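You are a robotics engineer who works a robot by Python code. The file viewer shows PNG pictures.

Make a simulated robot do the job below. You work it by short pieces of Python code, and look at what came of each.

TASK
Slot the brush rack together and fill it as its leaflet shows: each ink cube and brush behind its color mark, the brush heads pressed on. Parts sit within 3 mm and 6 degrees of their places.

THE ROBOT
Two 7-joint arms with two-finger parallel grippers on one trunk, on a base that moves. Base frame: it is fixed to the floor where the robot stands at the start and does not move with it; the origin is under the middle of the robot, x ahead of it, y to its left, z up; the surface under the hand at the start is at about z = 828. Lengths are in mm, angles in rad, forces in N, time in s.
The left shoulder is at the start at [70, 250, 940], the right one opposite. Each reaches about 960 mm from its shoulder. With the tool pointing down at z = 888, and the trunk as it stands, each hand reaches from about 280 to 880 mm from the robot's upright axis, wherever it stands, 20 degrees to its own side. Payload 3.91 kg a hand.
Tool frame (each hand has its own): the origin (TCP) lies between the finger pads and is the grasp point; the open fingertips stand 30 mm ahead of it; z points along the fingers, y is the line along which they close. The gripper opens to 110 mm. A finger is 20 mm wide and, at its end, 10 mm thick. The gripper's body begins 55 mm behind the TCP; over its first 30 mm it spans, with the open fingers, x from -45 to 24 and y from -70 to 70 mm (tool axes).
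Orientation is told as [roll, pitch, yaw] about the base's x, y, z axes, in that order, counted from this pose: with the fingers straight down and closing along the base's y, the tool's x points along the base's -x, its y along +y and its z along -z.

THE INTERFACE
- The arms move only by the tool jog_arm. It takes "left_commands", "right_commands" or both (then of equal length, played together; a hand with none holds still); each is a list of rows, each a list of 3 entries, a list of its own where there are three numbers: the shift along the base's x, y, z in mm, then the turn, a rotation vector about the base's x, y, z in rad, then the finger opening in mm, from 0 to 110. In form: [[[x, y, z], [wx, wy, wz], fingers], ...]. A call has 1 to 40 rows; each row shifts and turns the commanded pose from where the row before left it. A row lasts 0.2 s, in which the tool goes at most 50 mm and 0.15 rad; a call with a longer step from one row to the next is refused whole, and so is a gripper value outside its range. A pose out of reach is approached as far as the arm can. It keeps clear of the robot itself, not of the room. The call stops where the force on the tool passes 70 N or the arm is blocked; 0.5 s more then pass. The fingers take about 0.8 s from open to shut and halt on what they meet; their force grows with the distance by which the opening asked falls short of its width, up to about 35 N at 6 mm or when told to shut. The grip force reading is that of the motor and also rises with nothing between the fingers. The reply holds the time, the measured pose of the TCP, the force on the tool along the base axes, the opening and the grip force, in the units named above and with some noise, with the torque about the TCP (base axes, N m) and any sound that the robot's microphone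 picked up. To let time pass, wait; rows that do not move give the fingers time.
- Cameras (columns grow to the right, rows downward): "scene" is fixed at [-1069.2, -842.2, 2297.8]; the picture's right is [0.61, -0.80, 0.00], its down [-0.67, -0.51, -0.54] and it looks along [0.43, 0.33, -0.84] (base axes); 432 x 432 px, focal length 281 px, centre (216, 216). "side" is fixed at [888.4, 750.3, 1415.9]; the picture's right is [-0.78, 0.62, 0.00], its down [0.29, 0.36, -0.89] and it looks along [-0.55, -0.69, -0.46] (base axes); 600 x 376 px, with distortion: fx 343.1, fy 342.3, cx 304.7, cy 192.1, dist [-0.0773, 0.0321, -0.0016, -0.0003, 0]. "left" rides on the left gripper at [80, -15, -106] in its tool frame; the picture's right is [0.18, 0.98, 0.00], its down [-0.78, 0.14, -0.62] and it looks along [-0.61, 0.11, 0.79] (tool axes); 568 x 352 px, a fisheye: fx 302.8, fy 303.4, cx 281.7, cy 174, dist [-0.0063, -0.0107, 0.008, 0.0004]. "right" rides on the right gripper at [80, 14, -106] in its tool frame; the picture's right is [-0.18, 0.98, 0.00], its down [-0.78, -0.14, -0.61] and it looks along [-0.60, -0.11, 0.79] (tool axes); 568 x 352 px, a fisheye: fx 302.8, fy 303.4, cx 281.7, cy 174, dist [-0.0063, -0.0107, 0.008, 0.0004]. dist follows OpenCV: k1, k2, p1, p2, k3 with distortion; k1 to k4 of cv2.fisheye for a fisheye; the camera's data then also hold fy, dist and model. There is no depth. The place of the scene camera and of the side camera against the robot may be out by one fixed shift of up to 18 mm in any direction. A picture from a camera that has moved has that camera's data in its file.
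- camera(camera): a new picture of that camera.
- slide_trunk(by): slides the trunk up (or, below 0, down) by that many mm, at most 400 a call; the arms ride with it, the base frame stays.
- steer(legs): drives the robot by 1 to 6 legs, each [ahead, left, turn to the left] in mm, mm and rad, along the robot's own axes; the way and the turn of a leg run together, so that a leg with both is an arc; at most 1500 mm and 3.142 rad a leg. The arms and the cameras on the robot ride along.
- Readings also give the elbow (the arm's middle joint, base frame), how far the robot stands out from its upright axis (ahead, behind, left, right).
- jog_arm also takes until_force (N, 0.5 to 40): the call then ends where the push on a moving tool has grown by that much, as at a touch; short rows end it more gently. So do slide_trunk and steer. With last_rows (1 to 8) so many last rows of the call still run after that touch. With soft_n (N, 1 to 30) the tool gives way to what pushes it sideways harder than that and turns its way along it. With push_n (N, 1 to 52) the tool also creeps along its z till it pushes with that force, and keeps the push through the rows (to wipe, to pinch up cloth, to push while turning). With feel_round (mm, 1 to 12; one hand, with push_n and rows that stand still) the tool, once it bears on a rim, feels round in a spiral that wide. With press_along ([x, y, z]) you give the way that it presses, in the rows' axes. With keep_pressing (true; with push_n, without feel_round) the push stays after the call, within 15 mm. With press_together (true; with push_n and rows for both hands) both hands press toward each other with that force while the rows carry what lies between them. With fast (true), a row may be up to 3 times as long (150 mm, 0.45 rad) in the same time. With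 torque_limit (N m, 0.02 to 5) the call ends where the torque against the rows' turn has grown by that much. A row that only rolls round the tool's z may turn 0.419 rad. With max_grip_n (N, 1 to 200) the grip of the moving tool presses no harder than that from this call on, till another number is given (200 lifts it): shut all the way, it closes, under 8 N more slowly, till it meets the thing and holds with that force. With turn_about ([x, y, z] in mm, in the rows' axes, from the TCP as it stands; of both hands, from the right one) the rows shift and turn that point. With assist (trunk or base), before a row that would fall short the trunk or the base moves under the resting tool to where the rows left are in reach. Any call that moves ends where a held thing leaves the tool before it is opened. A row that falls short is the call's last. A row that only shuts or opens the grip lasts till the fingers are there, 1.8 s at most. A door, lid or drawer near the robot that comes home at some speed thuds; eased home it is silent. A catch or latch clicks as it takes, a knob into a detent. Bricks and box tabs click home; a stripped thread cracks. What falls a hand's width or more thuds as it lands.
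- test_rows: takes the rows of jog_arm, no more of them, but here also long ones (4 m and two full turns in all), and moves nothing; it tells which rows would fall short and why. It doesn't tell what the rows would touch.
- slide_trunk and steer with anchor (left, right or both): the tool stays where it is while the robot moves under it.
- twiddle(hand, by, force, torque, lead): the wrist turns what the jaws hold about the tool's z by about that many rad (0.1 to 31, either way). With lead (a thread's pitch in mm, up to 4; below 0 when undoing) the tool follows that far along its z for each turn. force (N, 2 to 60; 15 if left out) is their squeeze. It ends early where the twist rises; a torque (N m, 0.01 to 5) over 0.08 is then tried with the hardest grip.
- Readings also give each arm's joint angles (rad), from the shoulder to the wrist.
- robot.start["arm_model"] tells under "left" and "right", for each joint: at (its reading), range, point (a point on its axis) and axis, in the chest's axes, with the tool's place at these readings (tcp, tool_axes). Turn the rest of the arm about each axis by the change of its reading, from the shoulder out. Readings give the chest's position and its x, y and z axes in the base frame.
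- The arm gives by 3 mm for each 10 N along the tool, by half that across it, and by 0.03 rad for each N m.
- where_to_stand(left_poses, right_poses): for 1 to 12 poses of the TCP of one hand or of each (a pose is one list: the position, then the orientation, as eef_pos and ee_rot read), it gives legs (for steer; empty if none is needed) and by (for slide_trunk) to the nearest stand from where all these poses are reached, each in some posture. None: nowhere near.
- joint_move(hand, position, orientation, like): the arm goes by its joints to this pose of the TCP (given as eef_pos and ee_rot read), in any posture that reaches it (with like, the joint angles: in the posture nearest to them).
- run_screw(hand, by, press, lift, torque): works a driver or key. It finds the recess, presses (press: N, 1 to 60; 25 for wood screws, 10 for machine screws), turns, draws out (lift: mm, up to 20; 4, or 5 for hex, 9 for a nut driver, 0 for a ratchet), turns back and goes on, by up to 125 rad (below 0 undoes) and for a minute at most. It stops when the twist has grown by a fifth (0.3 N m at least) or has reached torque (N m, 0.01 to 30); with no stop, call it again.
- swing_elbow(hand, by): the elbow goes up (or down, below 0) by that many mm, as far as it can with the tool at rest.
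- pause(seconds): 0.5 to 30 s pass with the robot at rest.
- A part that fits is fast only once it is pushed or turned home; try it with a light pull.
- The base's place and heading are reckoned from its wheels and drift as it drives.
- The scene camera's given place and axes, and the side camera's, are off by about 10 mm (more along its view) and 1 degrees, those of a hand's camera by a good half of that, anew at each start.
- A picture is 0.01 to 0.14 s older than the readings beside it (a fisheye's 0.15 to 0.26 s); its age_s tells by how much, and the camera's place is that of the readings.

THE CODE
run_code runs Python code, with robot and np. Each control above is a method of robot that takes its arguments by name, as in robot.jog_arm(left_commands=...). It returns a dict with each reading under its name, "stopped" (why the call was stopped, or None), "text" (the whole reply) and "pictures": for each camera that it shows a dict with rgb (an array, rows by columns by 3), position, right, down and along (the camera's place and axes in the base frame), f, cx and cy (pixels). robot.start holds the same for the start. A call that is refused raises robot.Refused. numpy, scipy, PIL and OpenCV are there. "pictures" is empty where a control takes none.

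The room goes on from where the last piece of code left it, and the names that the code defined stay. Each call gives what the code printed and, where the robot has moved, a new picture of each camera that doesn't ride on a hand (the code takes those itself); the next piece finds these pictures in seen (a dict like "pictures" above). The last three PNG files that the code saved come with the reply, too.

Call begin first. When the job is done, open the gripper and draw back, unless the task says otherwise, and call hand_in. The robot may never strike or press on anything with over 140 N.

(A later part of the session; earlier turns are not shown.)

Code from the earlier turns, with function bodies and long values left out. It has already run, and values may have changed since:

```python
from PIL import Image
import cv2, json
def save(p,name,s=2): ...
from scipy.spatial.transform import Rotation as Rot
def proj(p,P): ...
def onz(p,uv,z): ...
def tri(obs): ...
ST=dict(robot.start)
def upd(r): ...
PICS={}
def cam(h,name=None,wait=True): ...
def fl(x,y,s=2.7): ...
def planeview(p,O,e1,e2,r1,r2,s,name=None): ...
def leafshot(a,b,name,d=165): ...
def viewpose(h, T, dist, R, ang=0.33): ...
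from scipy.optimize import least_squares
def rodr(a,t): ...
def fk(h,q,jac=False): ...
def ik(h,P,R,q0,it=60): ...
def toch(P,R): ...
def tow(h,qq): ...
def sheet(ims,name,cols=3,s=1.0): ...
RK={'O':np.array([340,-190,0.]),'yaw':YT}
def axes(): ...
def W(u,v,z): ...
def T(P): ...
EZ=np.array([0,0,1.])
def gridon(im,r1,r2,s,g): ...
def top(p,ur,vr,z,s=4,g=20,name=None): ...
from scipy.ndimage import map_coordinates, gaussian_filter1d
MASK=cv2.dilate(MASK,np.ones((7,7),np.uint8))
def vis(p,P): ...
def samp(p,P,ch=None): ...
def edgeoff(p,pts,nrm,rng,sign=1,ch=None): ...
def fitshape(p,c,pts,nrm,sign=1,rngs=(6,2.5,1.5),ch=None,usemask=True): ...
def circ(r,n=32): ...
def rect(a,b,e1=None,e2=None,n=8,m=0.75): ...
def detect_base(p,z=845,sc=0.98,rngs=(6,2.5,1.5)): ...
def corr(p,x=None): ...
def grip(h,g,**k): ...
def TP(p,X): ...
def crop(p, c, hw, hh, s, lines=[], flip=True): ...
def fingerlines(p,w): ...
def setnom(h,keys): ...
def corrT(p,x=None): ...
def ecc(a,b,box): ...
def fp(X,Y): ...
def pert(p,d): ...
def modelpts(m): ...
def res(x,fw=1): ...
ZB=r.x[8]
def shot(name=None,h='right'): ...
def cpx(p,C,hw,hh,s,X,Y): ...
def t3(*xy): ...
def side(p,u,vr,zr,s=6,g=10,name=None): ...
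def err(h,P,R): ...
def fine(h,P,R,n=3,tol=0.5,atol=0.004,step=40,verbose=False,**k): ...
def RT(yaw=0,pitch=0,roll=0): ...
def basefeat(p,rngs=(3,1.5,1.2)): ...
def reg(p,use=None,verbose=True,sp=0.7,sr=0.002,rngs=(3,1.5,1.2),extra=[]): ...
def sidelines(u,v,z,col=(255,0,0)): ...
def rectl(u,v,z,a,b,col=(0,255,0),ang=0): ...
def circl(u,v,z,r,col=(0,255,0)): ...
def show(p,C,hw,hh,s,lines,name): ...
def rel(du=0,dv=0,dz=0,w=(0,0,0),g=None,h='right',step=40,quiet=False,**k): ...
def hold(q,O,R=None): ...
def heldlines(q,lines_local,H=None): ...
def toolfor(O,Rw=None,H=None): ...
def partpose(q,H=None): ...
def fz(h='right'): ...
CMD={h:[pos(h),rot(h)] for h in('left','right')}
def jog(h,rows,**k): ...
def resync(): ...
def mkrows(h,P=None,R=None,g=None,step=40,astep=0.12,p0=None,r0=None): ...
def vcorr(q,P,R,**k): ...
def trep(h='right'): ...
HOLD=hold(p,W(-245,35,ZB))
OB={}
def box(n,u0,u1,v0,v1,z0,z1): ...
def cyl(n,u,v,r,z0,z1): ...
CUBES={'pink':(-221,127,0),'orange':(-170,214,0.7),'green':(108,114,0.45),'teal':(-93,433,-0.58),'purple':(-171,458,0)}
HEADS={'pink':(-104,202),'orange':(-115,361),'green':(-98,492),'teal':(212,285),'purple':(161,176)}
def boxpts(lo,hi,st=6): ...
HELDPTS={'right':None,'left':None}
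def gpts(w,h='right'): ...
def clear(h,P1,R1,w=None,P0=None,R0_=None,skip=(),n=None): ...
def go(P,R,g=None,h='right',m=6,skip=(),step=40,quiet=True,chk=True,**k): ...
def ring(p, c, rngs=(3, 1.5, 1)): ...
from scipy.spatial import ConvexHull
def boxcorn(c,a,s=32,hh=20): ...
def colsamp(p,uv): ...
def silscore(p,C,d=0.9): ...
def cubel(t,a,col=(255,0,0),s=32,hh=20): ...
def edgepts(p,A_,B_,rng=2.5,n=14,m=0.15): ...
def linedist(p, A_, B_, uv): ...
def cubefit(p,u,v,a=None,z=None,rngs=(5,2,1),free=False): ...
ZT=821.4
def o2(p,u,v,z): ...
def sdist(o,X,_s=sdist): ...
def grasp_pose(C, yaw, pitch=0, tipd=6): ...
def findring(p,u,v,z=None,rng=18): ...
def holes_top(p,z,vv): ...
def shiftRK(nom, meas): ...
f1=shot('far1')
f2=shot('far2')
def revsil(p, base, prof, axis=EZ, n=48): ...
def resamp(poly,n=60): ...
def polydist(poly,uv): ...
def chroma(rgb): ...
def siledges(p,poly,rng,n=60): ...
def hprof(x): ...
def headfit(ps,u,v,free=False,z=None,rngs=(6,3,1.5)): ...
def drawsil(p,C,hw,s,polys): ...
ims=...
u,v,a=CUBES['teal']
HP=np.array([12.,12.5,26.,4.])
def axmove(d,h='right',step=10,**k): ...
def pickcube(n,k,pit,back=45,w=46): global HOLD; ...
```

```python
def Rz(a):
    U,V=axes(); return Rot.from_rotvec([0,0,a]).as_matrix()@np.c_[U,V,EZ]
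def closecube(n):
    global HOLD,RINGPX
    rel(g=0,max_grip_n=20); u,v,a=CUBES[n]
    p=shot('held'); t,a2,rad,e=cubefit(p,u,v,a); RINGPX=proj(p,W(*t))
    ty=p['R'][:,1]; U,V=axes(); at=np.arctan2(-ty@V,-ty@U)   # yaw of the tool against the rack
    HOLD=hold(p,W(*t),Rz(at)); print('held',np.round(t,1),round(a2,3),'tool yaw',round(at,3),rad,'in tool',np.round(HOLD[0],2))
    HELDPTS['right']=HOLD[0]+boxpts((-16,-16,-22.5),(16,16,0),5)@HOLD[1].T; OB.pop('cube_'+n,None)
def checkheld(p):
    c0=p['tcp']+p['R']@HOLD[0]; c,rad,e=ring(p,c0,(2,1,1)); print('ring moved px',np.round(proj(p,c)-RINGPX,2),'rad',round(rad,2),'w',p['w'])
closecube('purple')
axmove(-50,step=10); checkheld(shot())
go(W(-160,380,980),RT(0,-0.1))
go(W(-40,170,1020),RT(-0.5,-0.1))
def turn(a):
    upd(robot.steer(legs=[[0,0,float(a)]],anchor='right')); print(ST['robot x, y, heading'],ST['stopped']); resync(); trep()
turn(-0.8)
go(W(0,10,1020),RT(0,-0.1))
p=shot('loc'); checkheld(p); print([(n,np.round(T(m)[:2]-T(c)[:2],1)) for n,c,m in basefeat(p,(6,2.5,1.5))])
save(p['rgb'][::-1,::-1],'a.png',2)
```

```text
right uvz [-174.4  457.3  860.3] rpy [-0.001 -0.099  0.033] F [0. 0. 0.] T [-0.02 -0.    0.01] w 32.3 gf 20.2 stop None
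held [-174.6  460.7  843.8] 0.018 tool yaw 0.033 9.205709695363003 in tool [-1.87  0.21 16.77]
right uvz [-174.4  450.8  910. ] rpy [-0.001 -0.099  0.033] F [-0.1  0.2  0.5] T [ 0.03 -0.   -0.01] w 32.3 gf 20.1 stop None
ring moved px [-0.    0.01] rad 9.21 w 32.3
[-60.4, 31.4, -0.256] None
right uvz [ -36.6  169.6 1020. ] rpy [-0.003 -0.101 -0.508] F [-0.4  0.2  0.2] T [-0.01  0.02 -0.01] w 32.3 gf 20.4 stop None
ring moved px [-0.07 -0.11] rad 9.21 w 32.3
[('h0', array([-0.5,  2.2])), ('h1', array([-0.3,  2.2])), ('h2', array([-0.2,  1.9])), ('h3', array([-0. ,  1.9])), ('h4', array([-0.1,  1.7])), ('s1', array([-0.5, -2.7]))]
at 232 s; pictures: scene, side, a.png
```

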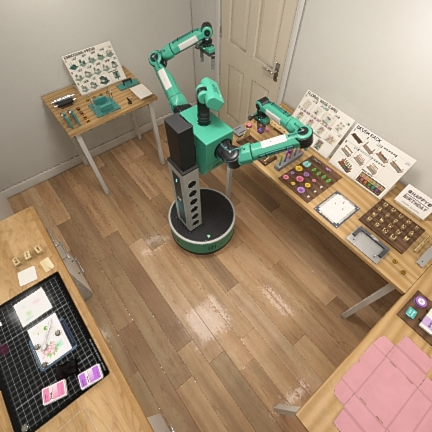

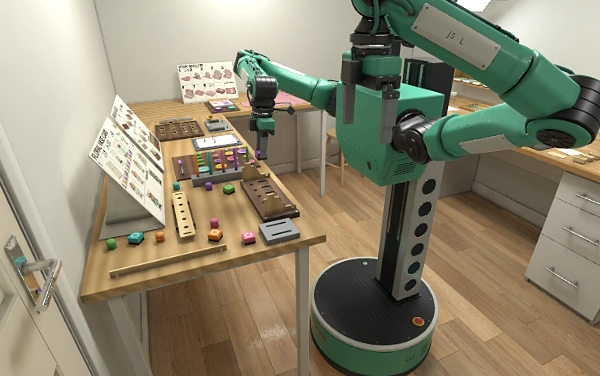

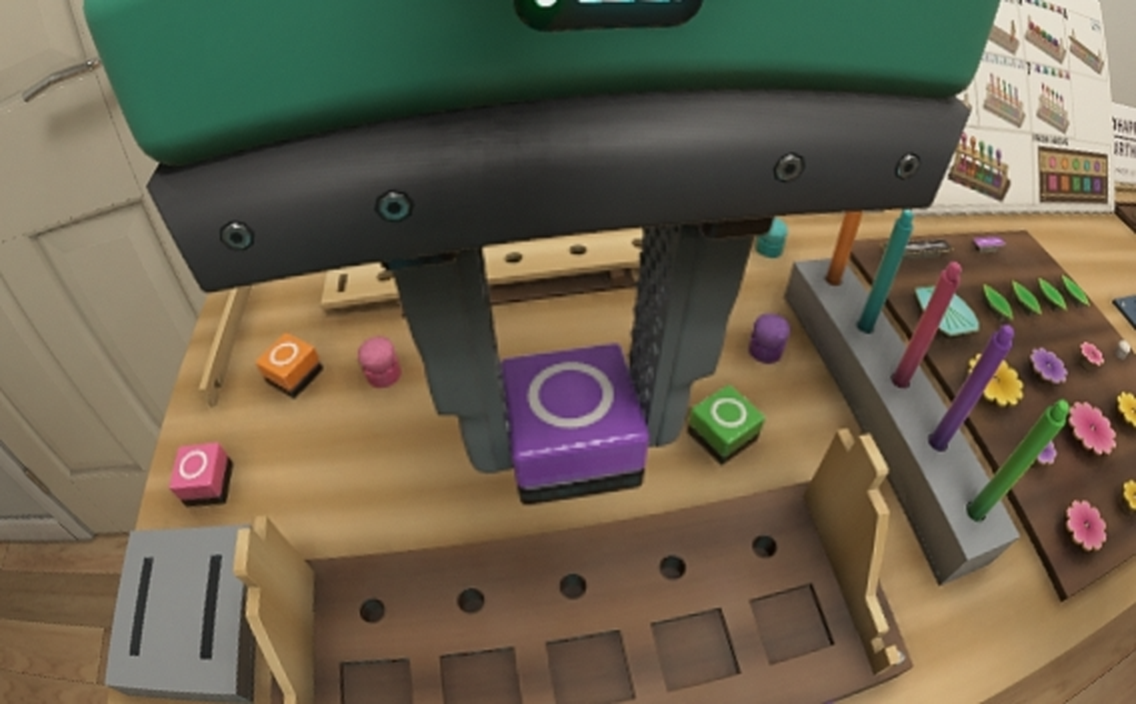

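```python
bodypoly=np.array([fl(*q) for q in [(110,0),(190,215),(198,360),(230,415),(275,400),(1090,296),(1275,305),(1312,170),(1352,0)]])
def mkmask(p):
    M=np.zeros((352,568),np.uint8); cv2.fillPoly(M,[np.round(bodypoly).astype(np.int32)],1); w=p.get('w',110)
    parts=[boxpts((-10,w/2,8),(10,w/2+11,30),30),boxpts((-10,w/2,-55),(10,w/2+17,8),20)]; parts+=[f*[1,-1,1] for f in parts]
    if p.get('held') is not None: parts.append(p['held'])
    for f in parts:
        uv=proj(p,TP(p,f)); cv2.fillConvexPoly(M,np.round(uv[ConvexHull(uv).vertices]).astype(np.int32),1)
    M=cv2.dilate(M,np.ones((3,3),np.uint8)); M[:2]=1;M[-2:]=1;M[:,:2]=1;M[:,-2:]=1; return M
def shot(name=None,h='right'):
    p=corrT(cam(h)); p['w']=ST[h+'_gripper_width']; p['held']=HELDPTS[h]; p['mask']=mkmask(p)
    if name: PICS[name]=p
    return p
def vis(p,P):
    M=p.get('mask',MASK); uv=proj(p,P).reshape(-1,2); u=np.round(uv[:,0]).astype(int); v=np.round(uv[:,1]).astype(int)
    ok=(u>=0)&(u<568)&(v>=0)&(v<352); r=np.zeros(len(u),bool); r[ok]=M[v[ok],u[ok]]==0
    return r.reshape(np.shape(P)[:-1])
HOLES={'h%d'%i:((i-2)*50,28,ZB,6.5) for i in range(5)}
RINGS={}
def basefeat(p,rngs=(3,1.5,1.2)):
    out=[]
    for n,(u,v,z,rad) in HOLES.items():
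        c=W(u,v,z); r=fitshape(p,c,*circ(rad),rngs=rngs)
        if r and r[2]<0.22 and abs(r[1])<0.6: out.append((n,c,r[0]))
    for n,(u,v,z) in RINGS.items():
        c=W(u,v,z)
        if vis(p,c+circ(12)[0]).all():
            m,rad,e=ring(p,c,rngs)
            if e<0.12 and abs(rad-9.2)<0.35: out.append((n,c,m))
    return out
def relocate(p):
    fs=basefeat(p,(6,2.5,1.5)); print([(n,np.round(T(m)[:2]-T(c)[:2],1).tolist()) for n,c,m in fs]); assert len(fs)>=3
    shiftRK([T(c)[:2] for n,c,m in fs],[T(m)[:2] for n,c,m in fs])
relocate(p)
POCK={'pink':-100,'orange':-50,'green':0,'teal':50,'purple':100}
def overpocket(n,k):
    u=POCK[n]
    P,R=toolfor(W(u,-16,ZB+22.5+85),Rz(k*np.pi/2)); go(P,R)
    P,R=toolfor(W(u,-16,ZB+22.5+6),Rz(k*np.pi/2)); go(P,R,m=3,step=25)
    q=reg(shot('over')); checkheld(q); O=q['tcp']+q['R']@HOLD[0]; print('cube top',np.round(T(O)-[u,-16,ZB+22.5],2))
    Rw=Rz(k*np.pi/2).T@q['R']@HOLD[1]; print('tilt',np.round(Rot.from_matrix(Rw).as_rotvec(),3))
    show(q,O,130,80,5,[rectl(u,-16,ZB,35,35)]+cubel(T(O),0,hh=22.5),'a.png'); return q
q=overpocket('purple',-1)
```

```text
[('h0', [-0.5, 2.2]), ('h1', [-0.3, 2.2]), ('h2', [-0.2, 1.9]), ('h3', [-0.0, 1.9]), ('h4', [-0.1, 1.7])]
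rack frame shift [-0.28  1.96] -0.0028
feat [('h3', [0.9, -1.4]), ('h4', [1.0, -1.5])]
true tcp [ 95.64 -14.81 885.62] d [-0.73  1.49 -0.38] [ 0.0002 -0.0003  0.0003] rms px 0.04
ring moved px [-0.13 -4.36] rad 8.85 w 32.1
cube top [-0.83  1.48  7.3 ]
tilt [0.001 0.005 0.004]
at 237 s; pictures: scene, side, a.png
```

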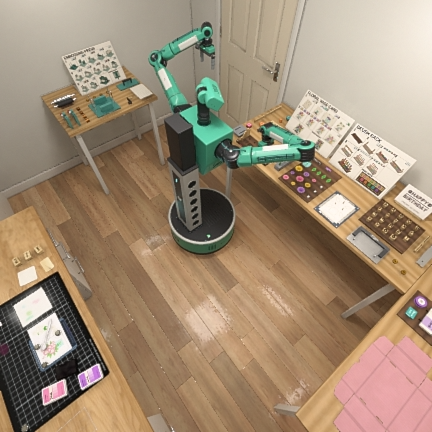

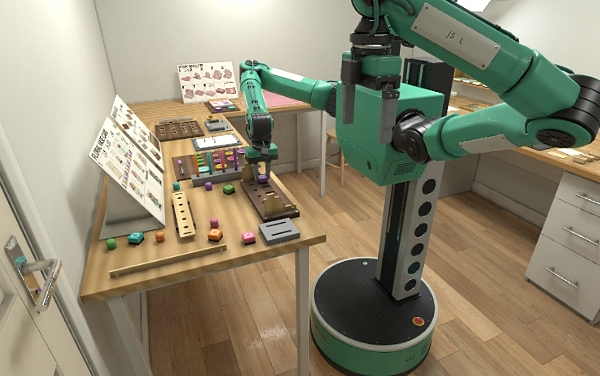

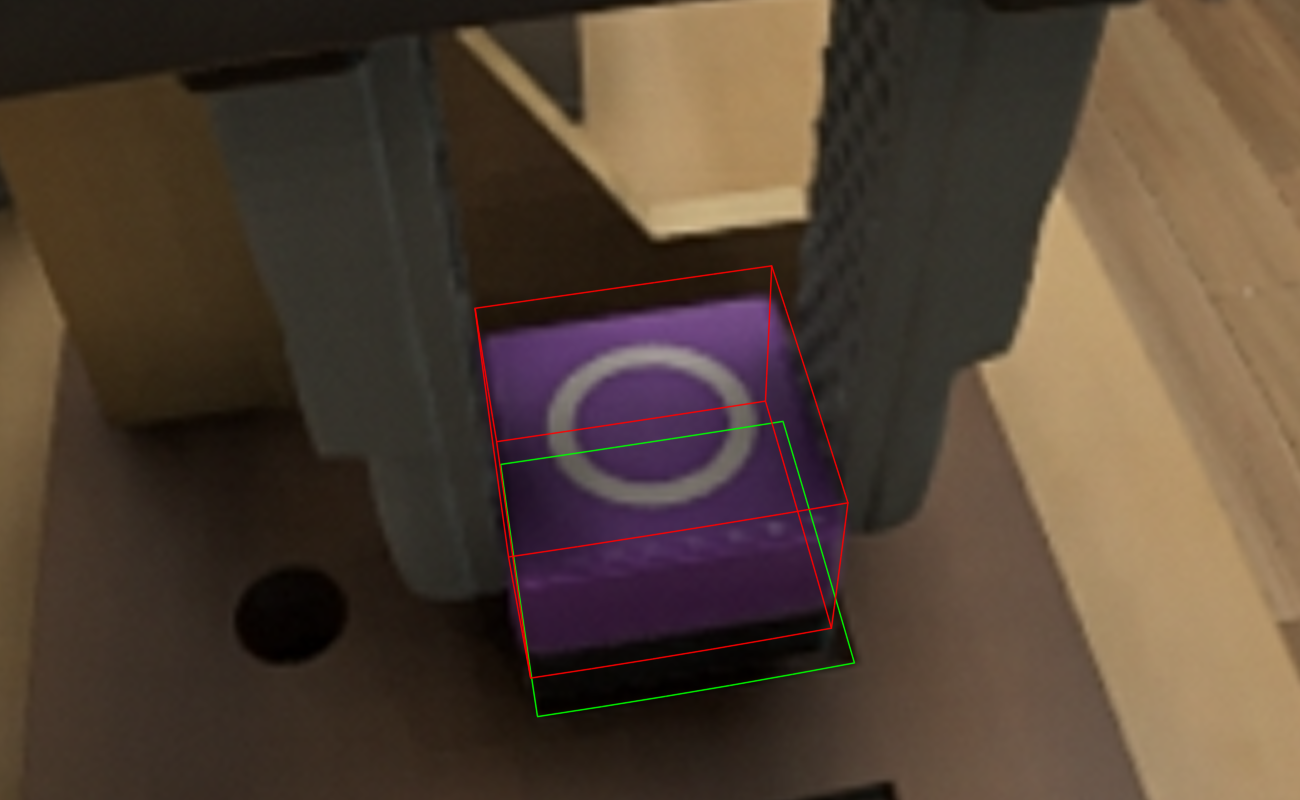

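```python
a_=PICS['loc']; b_=PICS['over']; c_=shot('over2'); trep()
sheet([crop(k,(281,160),70,60,4) for k in(a_,b_,c_)],'a.png',3)
def refit_hold(p):
    # the cube can slide along x and z of the tool and turn about its y
    O0=HOLD[0]; R0h=HOLD[1]; x=np.zeros(4); pts,N=circ(9.2,36)
    def pose(x): return p['tcp']+p['R']@(O0+x[:3]),p['R']@Rot.from_rotvec([0,x[3],0]).as_matrix()@R0h
    def corners(x):
        O,R=pose(x); return O+np.array([[a*16,b*16,-z*22.5] for z in(0,1) for a,b in((-1,-1),(1,-1),(1,1),(-1,1))])@R.T
    c,rad,e=ring(p,pose(x)[0],(5,2,1)); ruv=proj(p,c+circ(rad,36)[0])
    for it in range(2):
        def res(x,E=[]):
            O,R=pose(x); r=[polydist(proj(p,O+circ(9.2,72)[0]@R.T)[ConvexHull(proj(p,O+circ(9.2,72)[0]@R.T)).vertices],ruv),[x[1]*2,x[3]*3]]
            return np.concatenate(r)
        x=least_squares(res,x,x_scale=[1,1,1,.02],diff_step=None).x
    return x,corners(x)
x,C=refit_hold(c_); print(np.round(x,3))
show(c_,C.mean(0),70,60,7,[(C[[0,1,2,3,0]],(255,0,0)),(C[[4,5,6,7,4]],(255,0,0))],'b.png');
```

```text
right uvz [ 96.4 -16.3 886. ] rpy [ 0.004 -0.1   -1.568] F [-0.1  0.1  0.3] T [ 0.   -0.01 -0.03] w 32.1 gf 20.4 stop None
[-0.257 -0.099  4.284  0.004]
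at 238 s; pictures: scene, side, a.png, b.png
```

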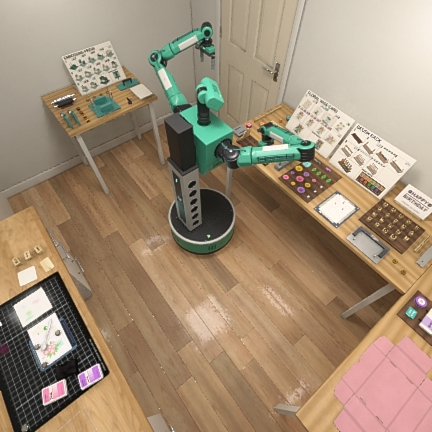

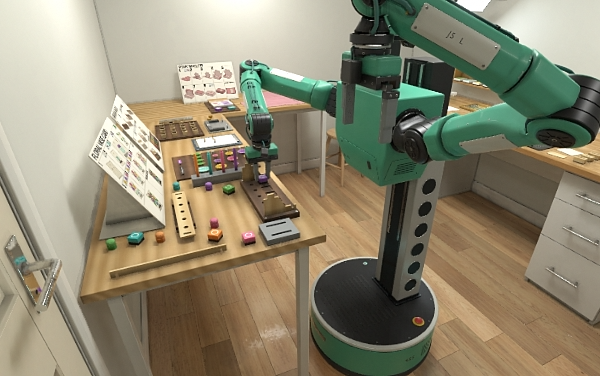

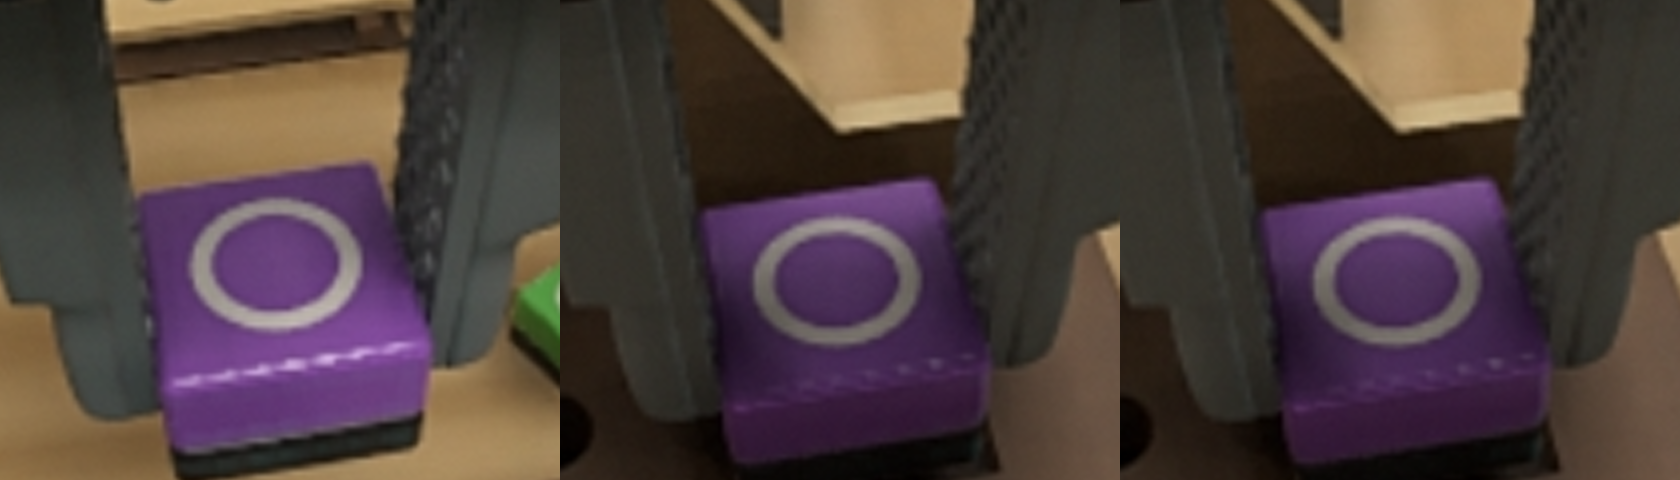

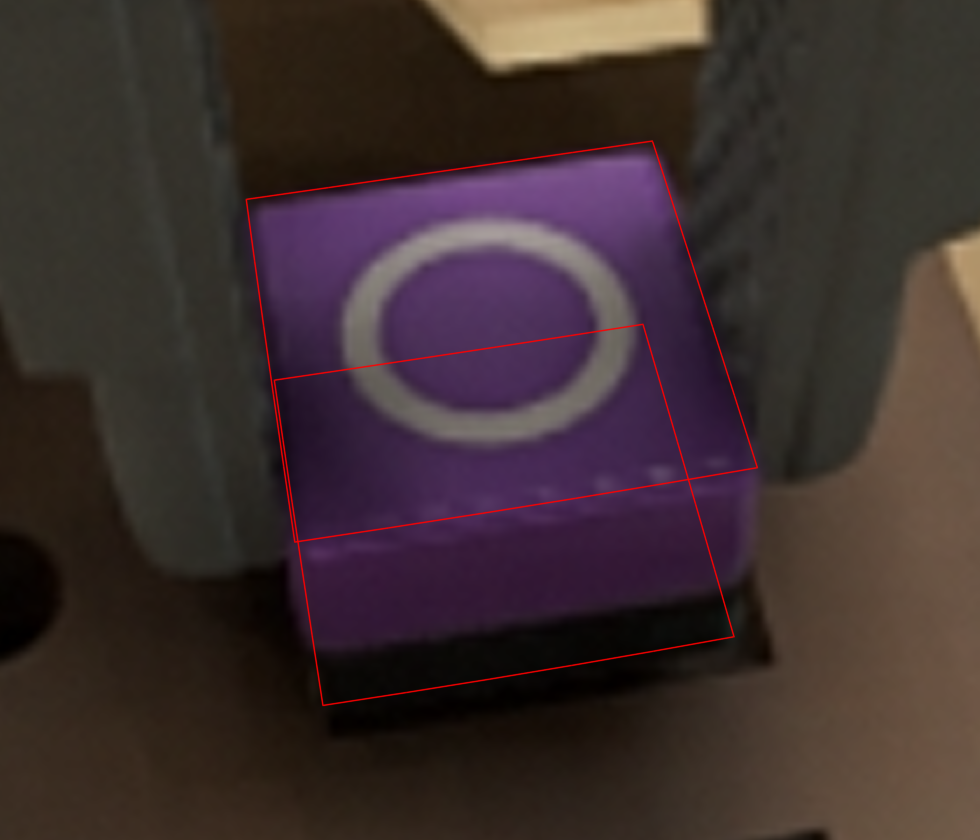

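```python
def update_hold(p):
    global HOLD,RINGPX
    x,C=refit_hold(p); print('slip',np.round(x,3))
    if np.linalg.norm(x[:3])>0.8:
        HOLD=(HOLD[0]+x[:3],HOLD[1]); RINGPX=proj(p,p['tcp']+p['R']@HOLD[0]); HELDPTS['right']=HOLD[0]+boxpts((-16,-16,-22.5),(16,16,0),5)@HOLD[1].T
def cubeerr(q,n): return T(q['tcp']+q['R']@HOLD[0])-[POCK[n],-16,ZB+22.5]
def lowercube(n,q):
    e=cubeerr(q,n); print('err',np.round(e,2))
    rel(-e[0],-e[1],0,quiet=True)
    rel(dz=-(e[2]+8),step=1.5,until_force=4)
    q=reg(shot('down')); checkheld(q); e=cubeerr(q,n); print('at touch',np.round(e,2)); return e
update_hold(c_); q=reg(c_); e=lowercube('purple',q)
```

```text
slip [-0.257 -0.099  4.284  0.004]
feat [('h3', [0.9, -1.4]), ('h4', [1.1, -1.4])]
true tcp [ 95.63 -14.83 885.62] d [-0.74  1.47 -0.38] [ 0.0002 -0.0003  0.0004] rms px 0.04
err [-0.16  1.38  3.06]
right uvz [ 97.2 -16.3 878.8] rpy [ 0.002 -0.1   -1.568] F [ 0.7 -1.   0.4] T [-0.02  0.01 -0.01] w 32.1 gf 20.1 stop stopped in row 7 (right hand): the force on the tool changed by as much as was asked; the 
feat [('h3', [0.6, -0.9]), ('h4', [0.5, -0.9])]
true tcp [ 96.59 -15.39 878.88] d [-0.59  0.9   0.08] [ 0.     -0.0003  0.    ] rms px 0.02
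ring moved px [-0.05 -0.  ] rad 9.19 w 32.1
at touch [ 0.81  0.78 -3.68]
at 241 s; pictures: scene, side
```

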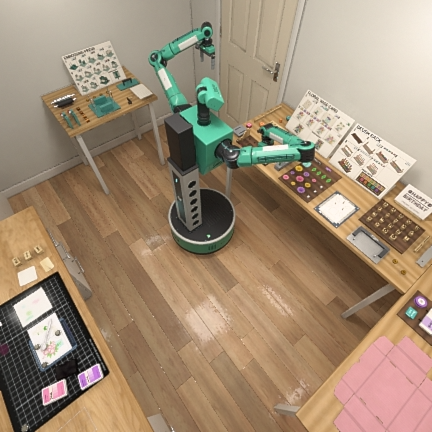

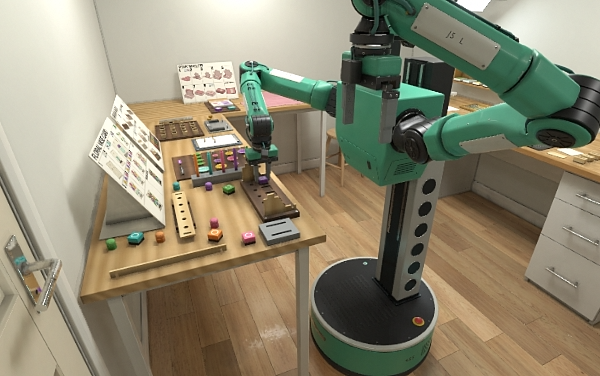

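```python
def releasecube(n,e,w=42):
    rel(-e[0]*0.8,-e[1]*0.8,0,quiet=True)
    rel(dz=-5,step=1,until_force=7)
    rel(g=w,quiet=True); HELDPTS['right']=None
    p=reg(shot('rel'),verbose=False); t,a,rad,e=cubefit(p,POCK[n],-16,0,z=ZB+18.5); print('released',np.round(t,2),round(a,3),round(rad,2))
    rel(dz=85,step=25,quiet=True)
    box('cube_'+n,POCK[n]-17,POCK[n]+17,-33,1,ZB-4,ZB+19); RINGS['r_'+n]=(t[0],t[1],ZB+18.5)
    q=reg(shot('after'),use=list(HOLES)); t,a,rad,e=cubefit(q,POCK[n],-16,0,z=ZB+18.5); print('after',np.round(t,2),round(a,3),round(rad,2))
    show(q,W(POCK[n],-16,ZB),120,75,5,[rectl(POCK[n],-16,ZB,35,35)]+cubel(t,a,hh=22.5),'a.png')
releasecube('purple',e)
```

```text
right uvz [ 96.3 -18.1 878.1] rpy [ 0.005 -0.108 -1.57 ] F [1.2 0.4 1.7] T [ 0.01 -0.07 -0.05] w 32.1 gf 20.1 stop stopped in row 4 (right hand): the force on the tool changed by as much as was asked; the 
released [ 99.67 -16.62 857.83] 0.004 9.25
feat [('h4', [0.1, -2.4])]
true tcp [ 96.02 -16.5  962.67] d [-0.22  2.11  0.17] [-0.0003 -0.0013  0.    ] rms px 0.04
after [ 99.61 -16.64 857.83] -0.013 9.22
at 246 s; pictures: scene, side, a.png
```

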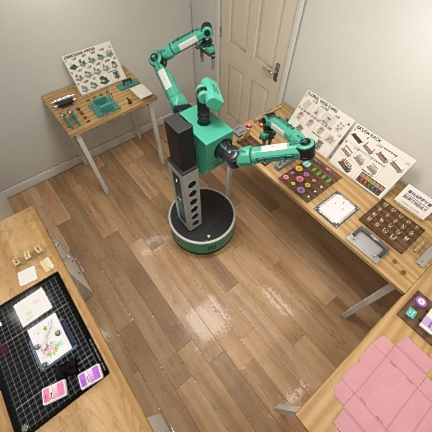

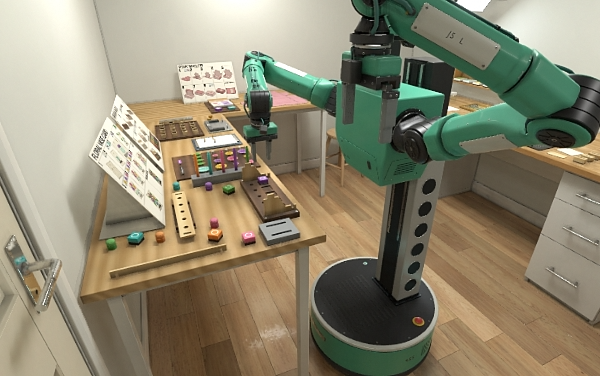

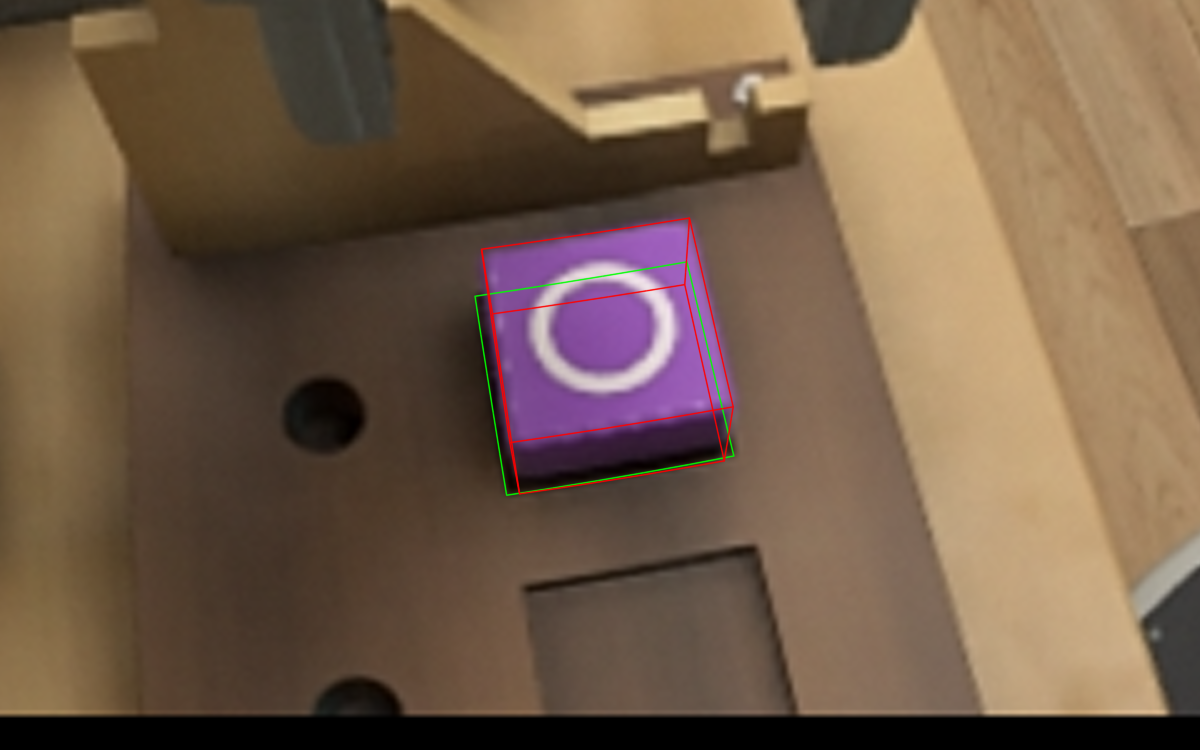

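```python
def farloc():
    p=shot('loc'); nom=[];me=[]
    for i in range(5):
        r=fitshape(p,W((i-2)*50,TB[1],TB[2])+axes()[0]*TB[0],*circ(6.6),rngs=(6,2.5,1.5))
        if r and r[2]<0.3: nom.append(((i-2)*50+TB[0],TB[1])); me.append(T(r[0])[:2])
    print(len(nom),np.round(np.array(me)-nom,1).tolist()); shiftRK(nom,me)
# height and place of the top bar from earlier views
ob=[]
for k in (PICS['v1'],PICS['v2'],PICS['pre_turn']):
    pass
o=holes_top(PICS['pre_turn'],845,287); print(o)
go(W(20,120,1020),RT(-0.6,0),m=4)
go(W(-30,190,1040),RT(0,0.1))
b0=shot('pre_turn'); print(holes_top(b0,841.5,287))
turn(0.8)
b1=shot('post_turn'); h0=holes_top(b0,841.5,287); h1=holes_top(b1,841.5,287); print(h1)
def ringsof(b,ns): return [cubefit(b,*findring(b,*CUBES[n][:2])[0][:2],CUBES[n][2])[0][:2] for n in ns]
ok=[i for i in range(5) if h0[i] and h1[i]]
shiftRK([h0[i] for i in ok]+ringsof(b0,('orange','green')),[h1[i] for i in ok]+ringsof(b1,('orange','green')))
u,v,a=CUBES['teal']; P,R=grasp_pose(W(u,v,835.5),a+np.pi/2,0.35)
go(W(-150,330,1030),RT(0.6,0.2),g=44)
go(P+[0,0,110],R)
p=shot(); print(cubefit(p,u,v,a)); save(p['rgb'][::-1,::-1],'a.png',2)
print(clear('right',P,R,44,skip=('cube_teal',)))
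```

```text
[[-97.3, 284.1], [-48.1, 283.8], [1.1, 284.0], [50.5, 283.7], None]
[None, None, [0.4, 285.9], None, None]
[-59.0, 28.0, 0.548] None
right uvz [ -32.9  191.6 1041.7] rpy [0.001 0.097 0.   ] F [ 0.8 -0.5 -0.4] T [ 0.02 -0.05  0.02] w 42.0 gf 0.1 stop None
[None, None, [-1.9, 288.0], None, None]
rack frame shift [-1.45  2.29] 0.0029
(array([-92.1271552 , 429.84835234, 843.8       ]), np.float64(-0.5471592921611629), np.float64(9.151843477950584), array([32.17, 14.86,  0.2 ]))
[('finger:table', 5.0), ('body:wall', 11.5), ('cam:leaf', 12.4), ('finger:head_green', 12.8)]
at 263 s; pictures: scene, side, a.png
```

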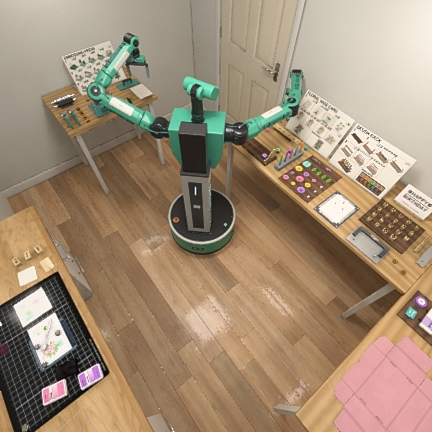

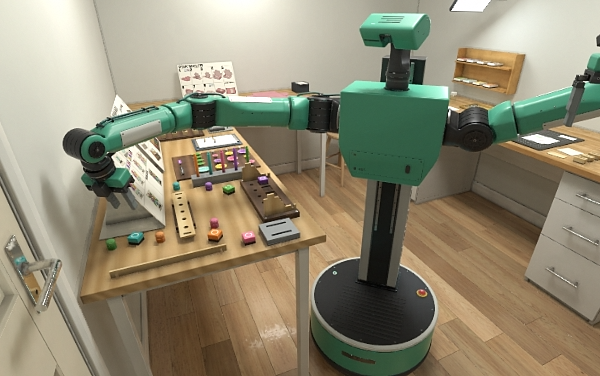

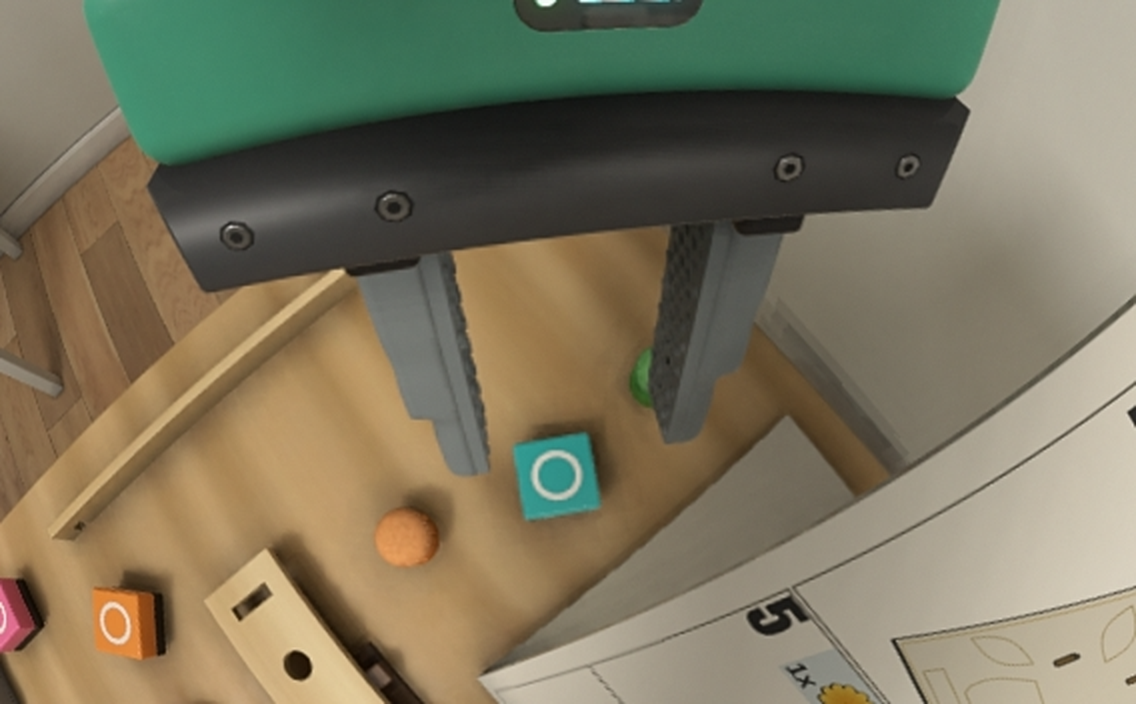

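```python
t=cubefit(p,u,v,a)[0]; shiftRK([(u,v)],[t[:2]])
print('leaflet corner',T(onz(p,fl(480,678,2),ZT)),'plate back',T(onz(p,fl(787,416,2),ZT)),headfit([p],*HEADS['orange']),HEADS['orange'])
P,R=grasp_pose(W(u,v,836),a+np.pi/2,0.35)
vcorr(p,P+[0,0,35],R,step=5,until_force=5)
p=shot(); t,a2,rad,e=cubefit(p,u,v,a); print(t,a2,rad)
if not ST['stopped'] and np.hypot(t[0]-u,t[1]-v)<3:
    P,R=grasp_pose(W(t[0],t[1],836),a+np.pi/2,0.35)
    vcorr(p,P,R,step=4,until_force=5)
    p=shot('pick'); t,a2,rad,e=cubefit(p,u,v,a); print('at grip',np.round(t,1),rad,'in tool',np.round(p['R'].T@(W(*t)-p['tcp']),1))
save(p['rgb'][::-1,::-1],'a.png',2)
s_=robot.camera(camera='side')['pictures']['side']; Image.fromarray(crop(s_,proj(s_,W(-92,434,920)),70,70,6,flip=False)).save('b.png')
```

```text
rack frame shift [ 0.67 -4.15] 0
leaflet corner [-46.07854958 348.53048189 821.4       ] plate back [-39.39440092 540.08022718 821.4       ] (array([-113.99,  367.42,   11.99,   12.9 ,   26.  ,    4.  ]), 0.2) (np.float64(-115.1), np.float64(366.41))
right uvz [-98.6 436.6 893.5] rpy [0.001 0.352 1.016] F [ 0.  -0.4 -0.6] T [ 0.    0.03 -0.02] w 43.7 gf 0.1 stop None
[-93.48320886 433.5319342  843.8       ] -0.5443163911832387 9.203202918705111
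right uvz [-99.8 438.  857.4] rpy [0.004 0.354 1.026] F [ 0.3 -0.9 -1.1] T [ 0.01 -0.03  0.01] w 43.7 gf 0.1 stop None
at grip [-92.4 433.5 843.8] 9.180984739706659 in tool [ 3.4  0.  15.9]
at 270 s; pictures: scene, side, a.png, b.png
```

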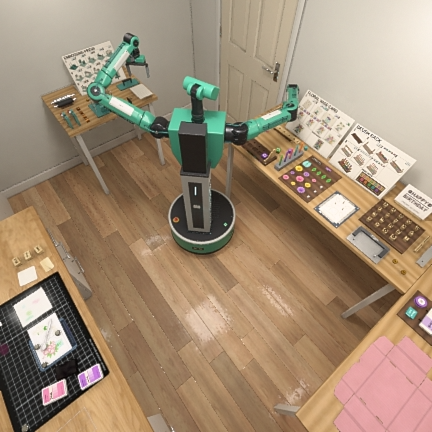

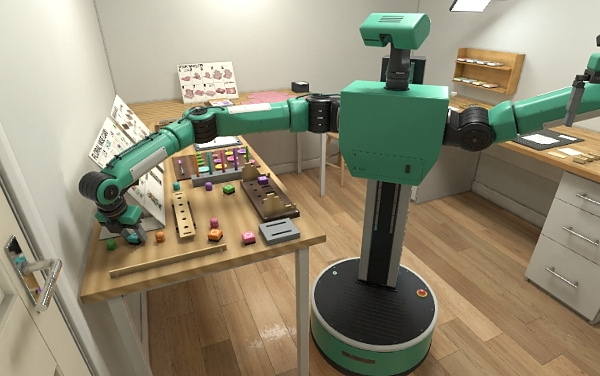

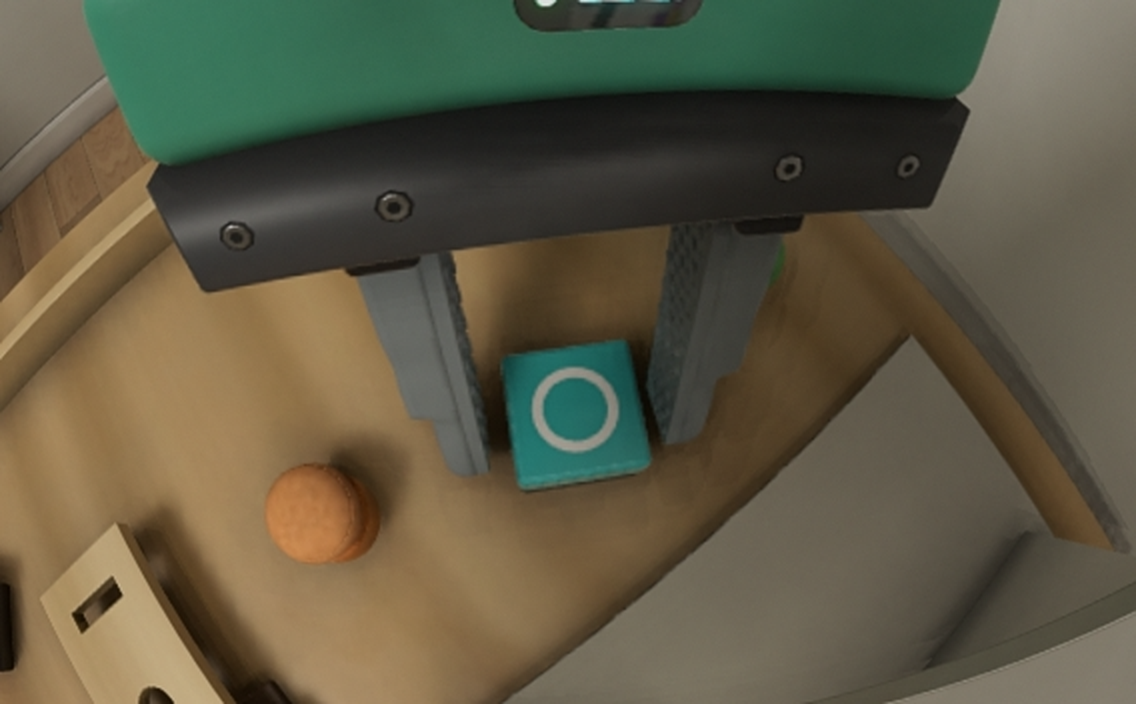

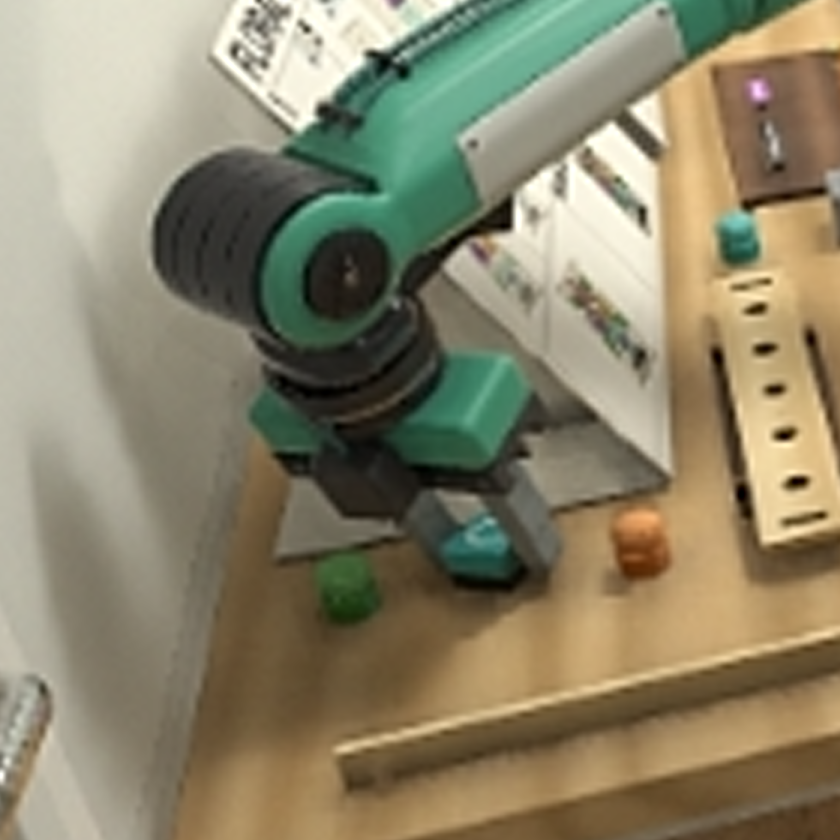

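```python
def closecube(n):
    global HOLD,RINGPX
    rel(g=0,max_grip_n=200); u,v,a=CUBES[n]
    p=shot('held'); t,a2,rad,e=cubefit(p,u,v,a); RINGPX=proj(p,W(*t))
    ty=p['R'][:,1]; U,V=axes(); at=np.arctan2(-ty@V,-ty@U)
    HOLD=hold(p,W(*t),Rz(at)); print('held',np.round(t,1),round(a2,3),'tool yaw',round(at,3),round(rad,2),'in tool',np.round(HOLD[0],2))
    HELDPTS['right']=HOLD[0]+boxpts((-16,-16,-22.5),(16,16,0),5)@HOLD[1].T; OB.pop('cube_'+n,None)
rel(dz=2.5,quiet=True)
closecube('teal')
rel(dz=30,step=6,until_force=6); rel(dz=60,step=20); checkheld(shot())
go(W(-130,350,1000),RT(0.9,0.3),step=30)
go(W(-40,170,1020),RT(0.6,0.3),step=30)
turn(-0.8)
go(W(0,30,1020),RT(0,0.2),step=30)
p=shot('loc'); checkheld(p); relocate(p)
def overpocket(n,k):
    u=POCK[n]
    P,R=toolfor(W(u,-16,ZB+22.5+85),Rz(k*np.pi/2)); go(P,R,step=30)
    update_hold(shot())
    P,R=toolfor(W(u,-16,ZB+22.5+8),Rz(k*np.pi/2)); go(P,R,m=3,step=20)
    q=reg(shot('over')); update_hold(q); O=q['tcp']+q['R']@HOLD[0]; print('cube top',np.round(T(O)-[u,-16,ZB+22.5],2))
    Rw=Rz(k*np.pi/2).T@q['R']@HOLD[1]; print('tilt',np.round(Rot.from_matrix(Rw).as_rotvec(),3))
    show(q,O,130,80,5,[rectl(u,-16,ZB,35,35)]+cubel(T(O),0,hh=22.5),'a.png'); return q
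q=overpocket('teal',1)
```

```text
right uvz [-100.8  438.9  858.7] rpy [0.003 0.35  1.025] F [0.6 0.1 0.6] T [-0.    0.02 -0.04] w 31.8 gf 35.2 stop None
held [-93.4 433.9 843.8] -0.554 tool yaw 1.024 9.13 in tool [ 3.21  0.33 17.03]
right uvz [-100.9  438.2  888.8] rpy [0.003 0.35  1.025] F [-0.6 -0.2  0.4] T [-0.01  0.04  0.  ] w 31.8 gf 34.6 stop None
right uvz [-100.6  438.6  948.9] rpy [0.004 0.348 1.027] F [0.3 0.3 0.7] T [-0.   -0.03 -0.02] w 31.8 gf 34.7 stop None
ring moved px [ 0.01 -0.01] rad 9.13 w 31.8
[-60.2, 30.7, -0.242] None
right uvz [ -43.1  172.3 1019.2] rpy [-0.002  0.303  0.606] F [-0.2 -0.9  0.3] T [-0.    0.02 -0.02] w 31.8 gf 35.0 stop None
ring moved px [0.14 0.37] rad 9.37 w 31.8
[('h0', [0.5, 1.8]), ('h1', [0.5, 1.5]), ('h2', [0.4, 1.4]), ('h3', [0.5, 1.2]), ('h4', [0.6, 1.1]), ('r_purple', [0.0, 1.1])]
rack frame shift [0.32 1.4 ] -0.0036
slip [-0.661 -0.101  0.867  0.009]
feat [('h4', [1.6, -1.4]), ('r_purple', [1.4, -1.3])]
true tcp [ 40.97 -16.3  887.89] d [-1.43  1.16  0.29] [ 0.0005 -0.0006  0.0018] rms px 0.11
slip [-0.053 -0.019  0.118  0.003]
cube top [-0.53 -0.57 10.1 ]
tilt [0.002 0.001 0.001]
at 295 s; pictures: scene, side, a.png
```

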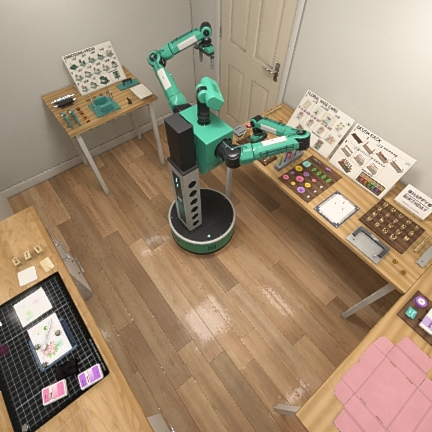

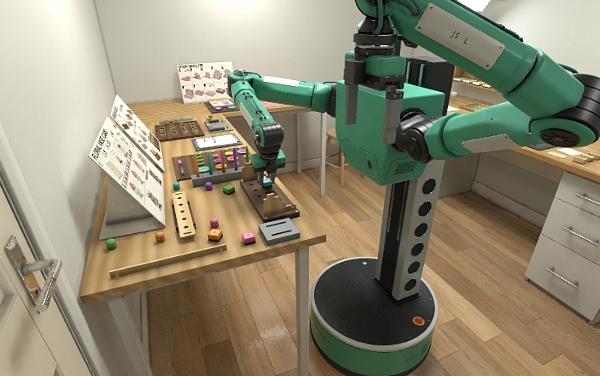

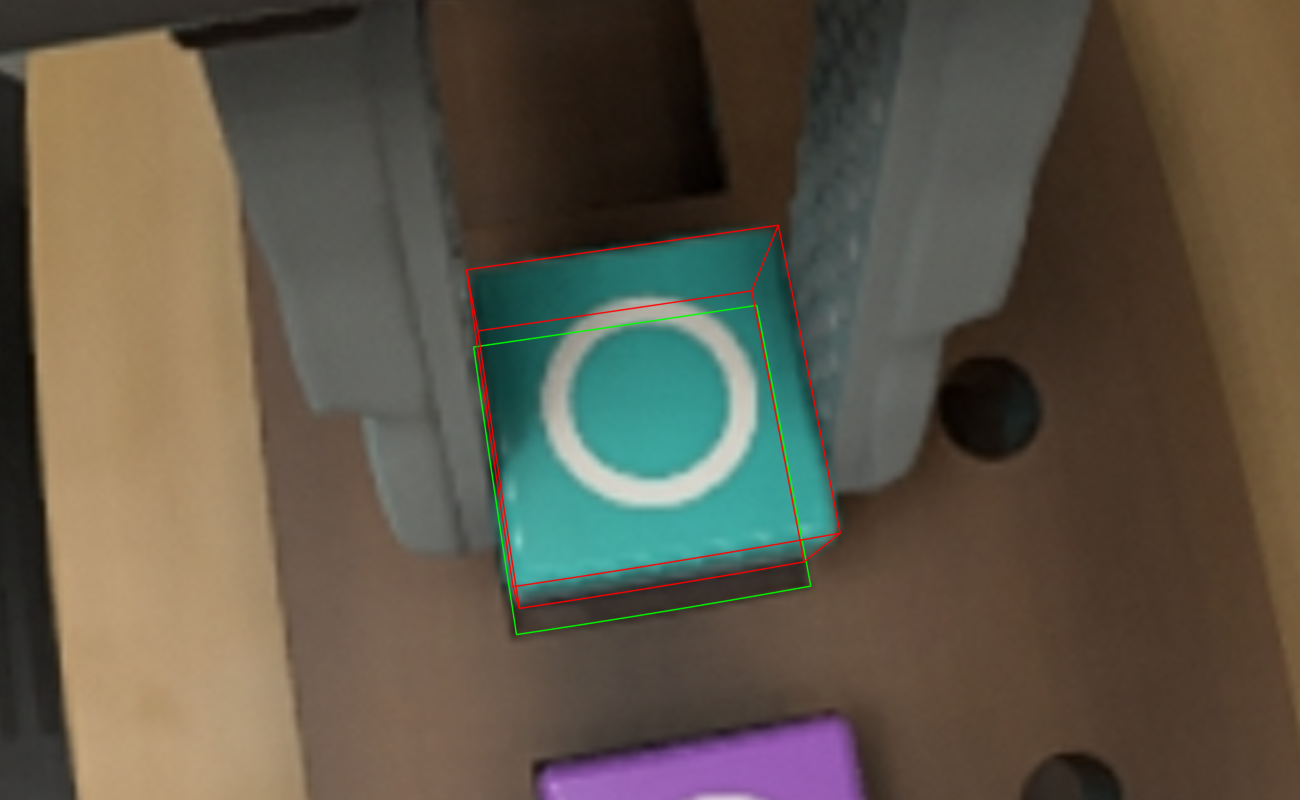

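```python
e=lowercube('teal',q)
if e[2]<-2.7: releasecube('teal',e)
```

```text
err [-0.53 -0.57 10.1 ]
right uvz [ 40.9 -16.6 874.8] rpy [0.007 0.349 1.573] F [-0.8 -0.4 -0.2] T [-0.02 -0.01  0.03] w 31.8 gf 35.0 stop stopped in row 11 (right hand): the force on the tool changed by as much as was asked; the
feat [('h4', [-0.2, -2.0]), ('r_purple', [-0.5, -1.7])]
true tcp [ 41.27 -15.09 875.55] d [0.35 1.51 0.75] [ 0.     -0.0005  0.002 ] rms px 0.13
ring moved px [ 0.01 -0.01] rad 9.18 w 31.8
at touch [-0.21  0.6  -2.23]
at 298 s; pictures: scene, side
```

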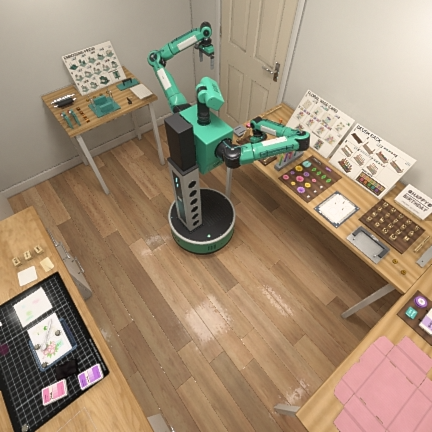

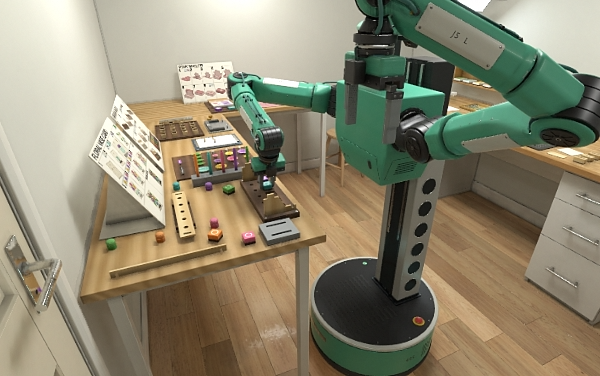

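```python
releasecube('teal',e)
go(W(40,-30,1010),RT(0.7,0.1),g=46)
va=reg(shot(),use=list(HOLES),verbose=False)
go(W(60,-60,985),RT(0,-0.3))
vb=reg(shot(),use=list(HOLES),verbose=False); vc=reg(PICS['after'],use=list(HOLES),verbose=False)
def ringtri(ps,u,v,z):
    o=[(k,proj(k,ring(k,W(u,v,z))[0])) for k in ps if vis(k,W(u,v,z)+circ(11)[0]).all()]
    X,e=tri(o); return np.round(T(X)-[0,0,ZB],2),len(o),np.abs(e).max()
for n in('teal','purple'): print(n,ringtri([va,vb,vc],POCK[n],-16,ZB+18.5))
show(vb,W(70,-16,ZB+10),100,60,6,[],'a.png');
```

```text
right uvz [ 41.5 -16.7 874.6] rpy [0.004 0.351 1.571] F [ 0.3 -0.2  2.6] T [-0.    0.01  0.03] w 31.8 gf 35.2 stop stopped in row 3 (right hand): the force on the tool changed by as much as was asked; the 
released [ 49.91 -15.37 857.83] 0.003 9.31
feat [('h4', [-0.3, -0.9])]
true tcp [ 41.45 -14.87 960.07] d [0.26 0.74 0.17] [-0.0005 -0.0006  0.0002] rms px 0.02
after [ 50.05 -15.21 857.83] -0.003 9.24
teal (array([ 50.11, -15.23,  19.61]), 3, np.float64(0.1))
purple (array([ 99.2 , -16.54,  19.57]), 3, np.float64(0.1))
at 308 s; pictures: scene, side, a.png
```

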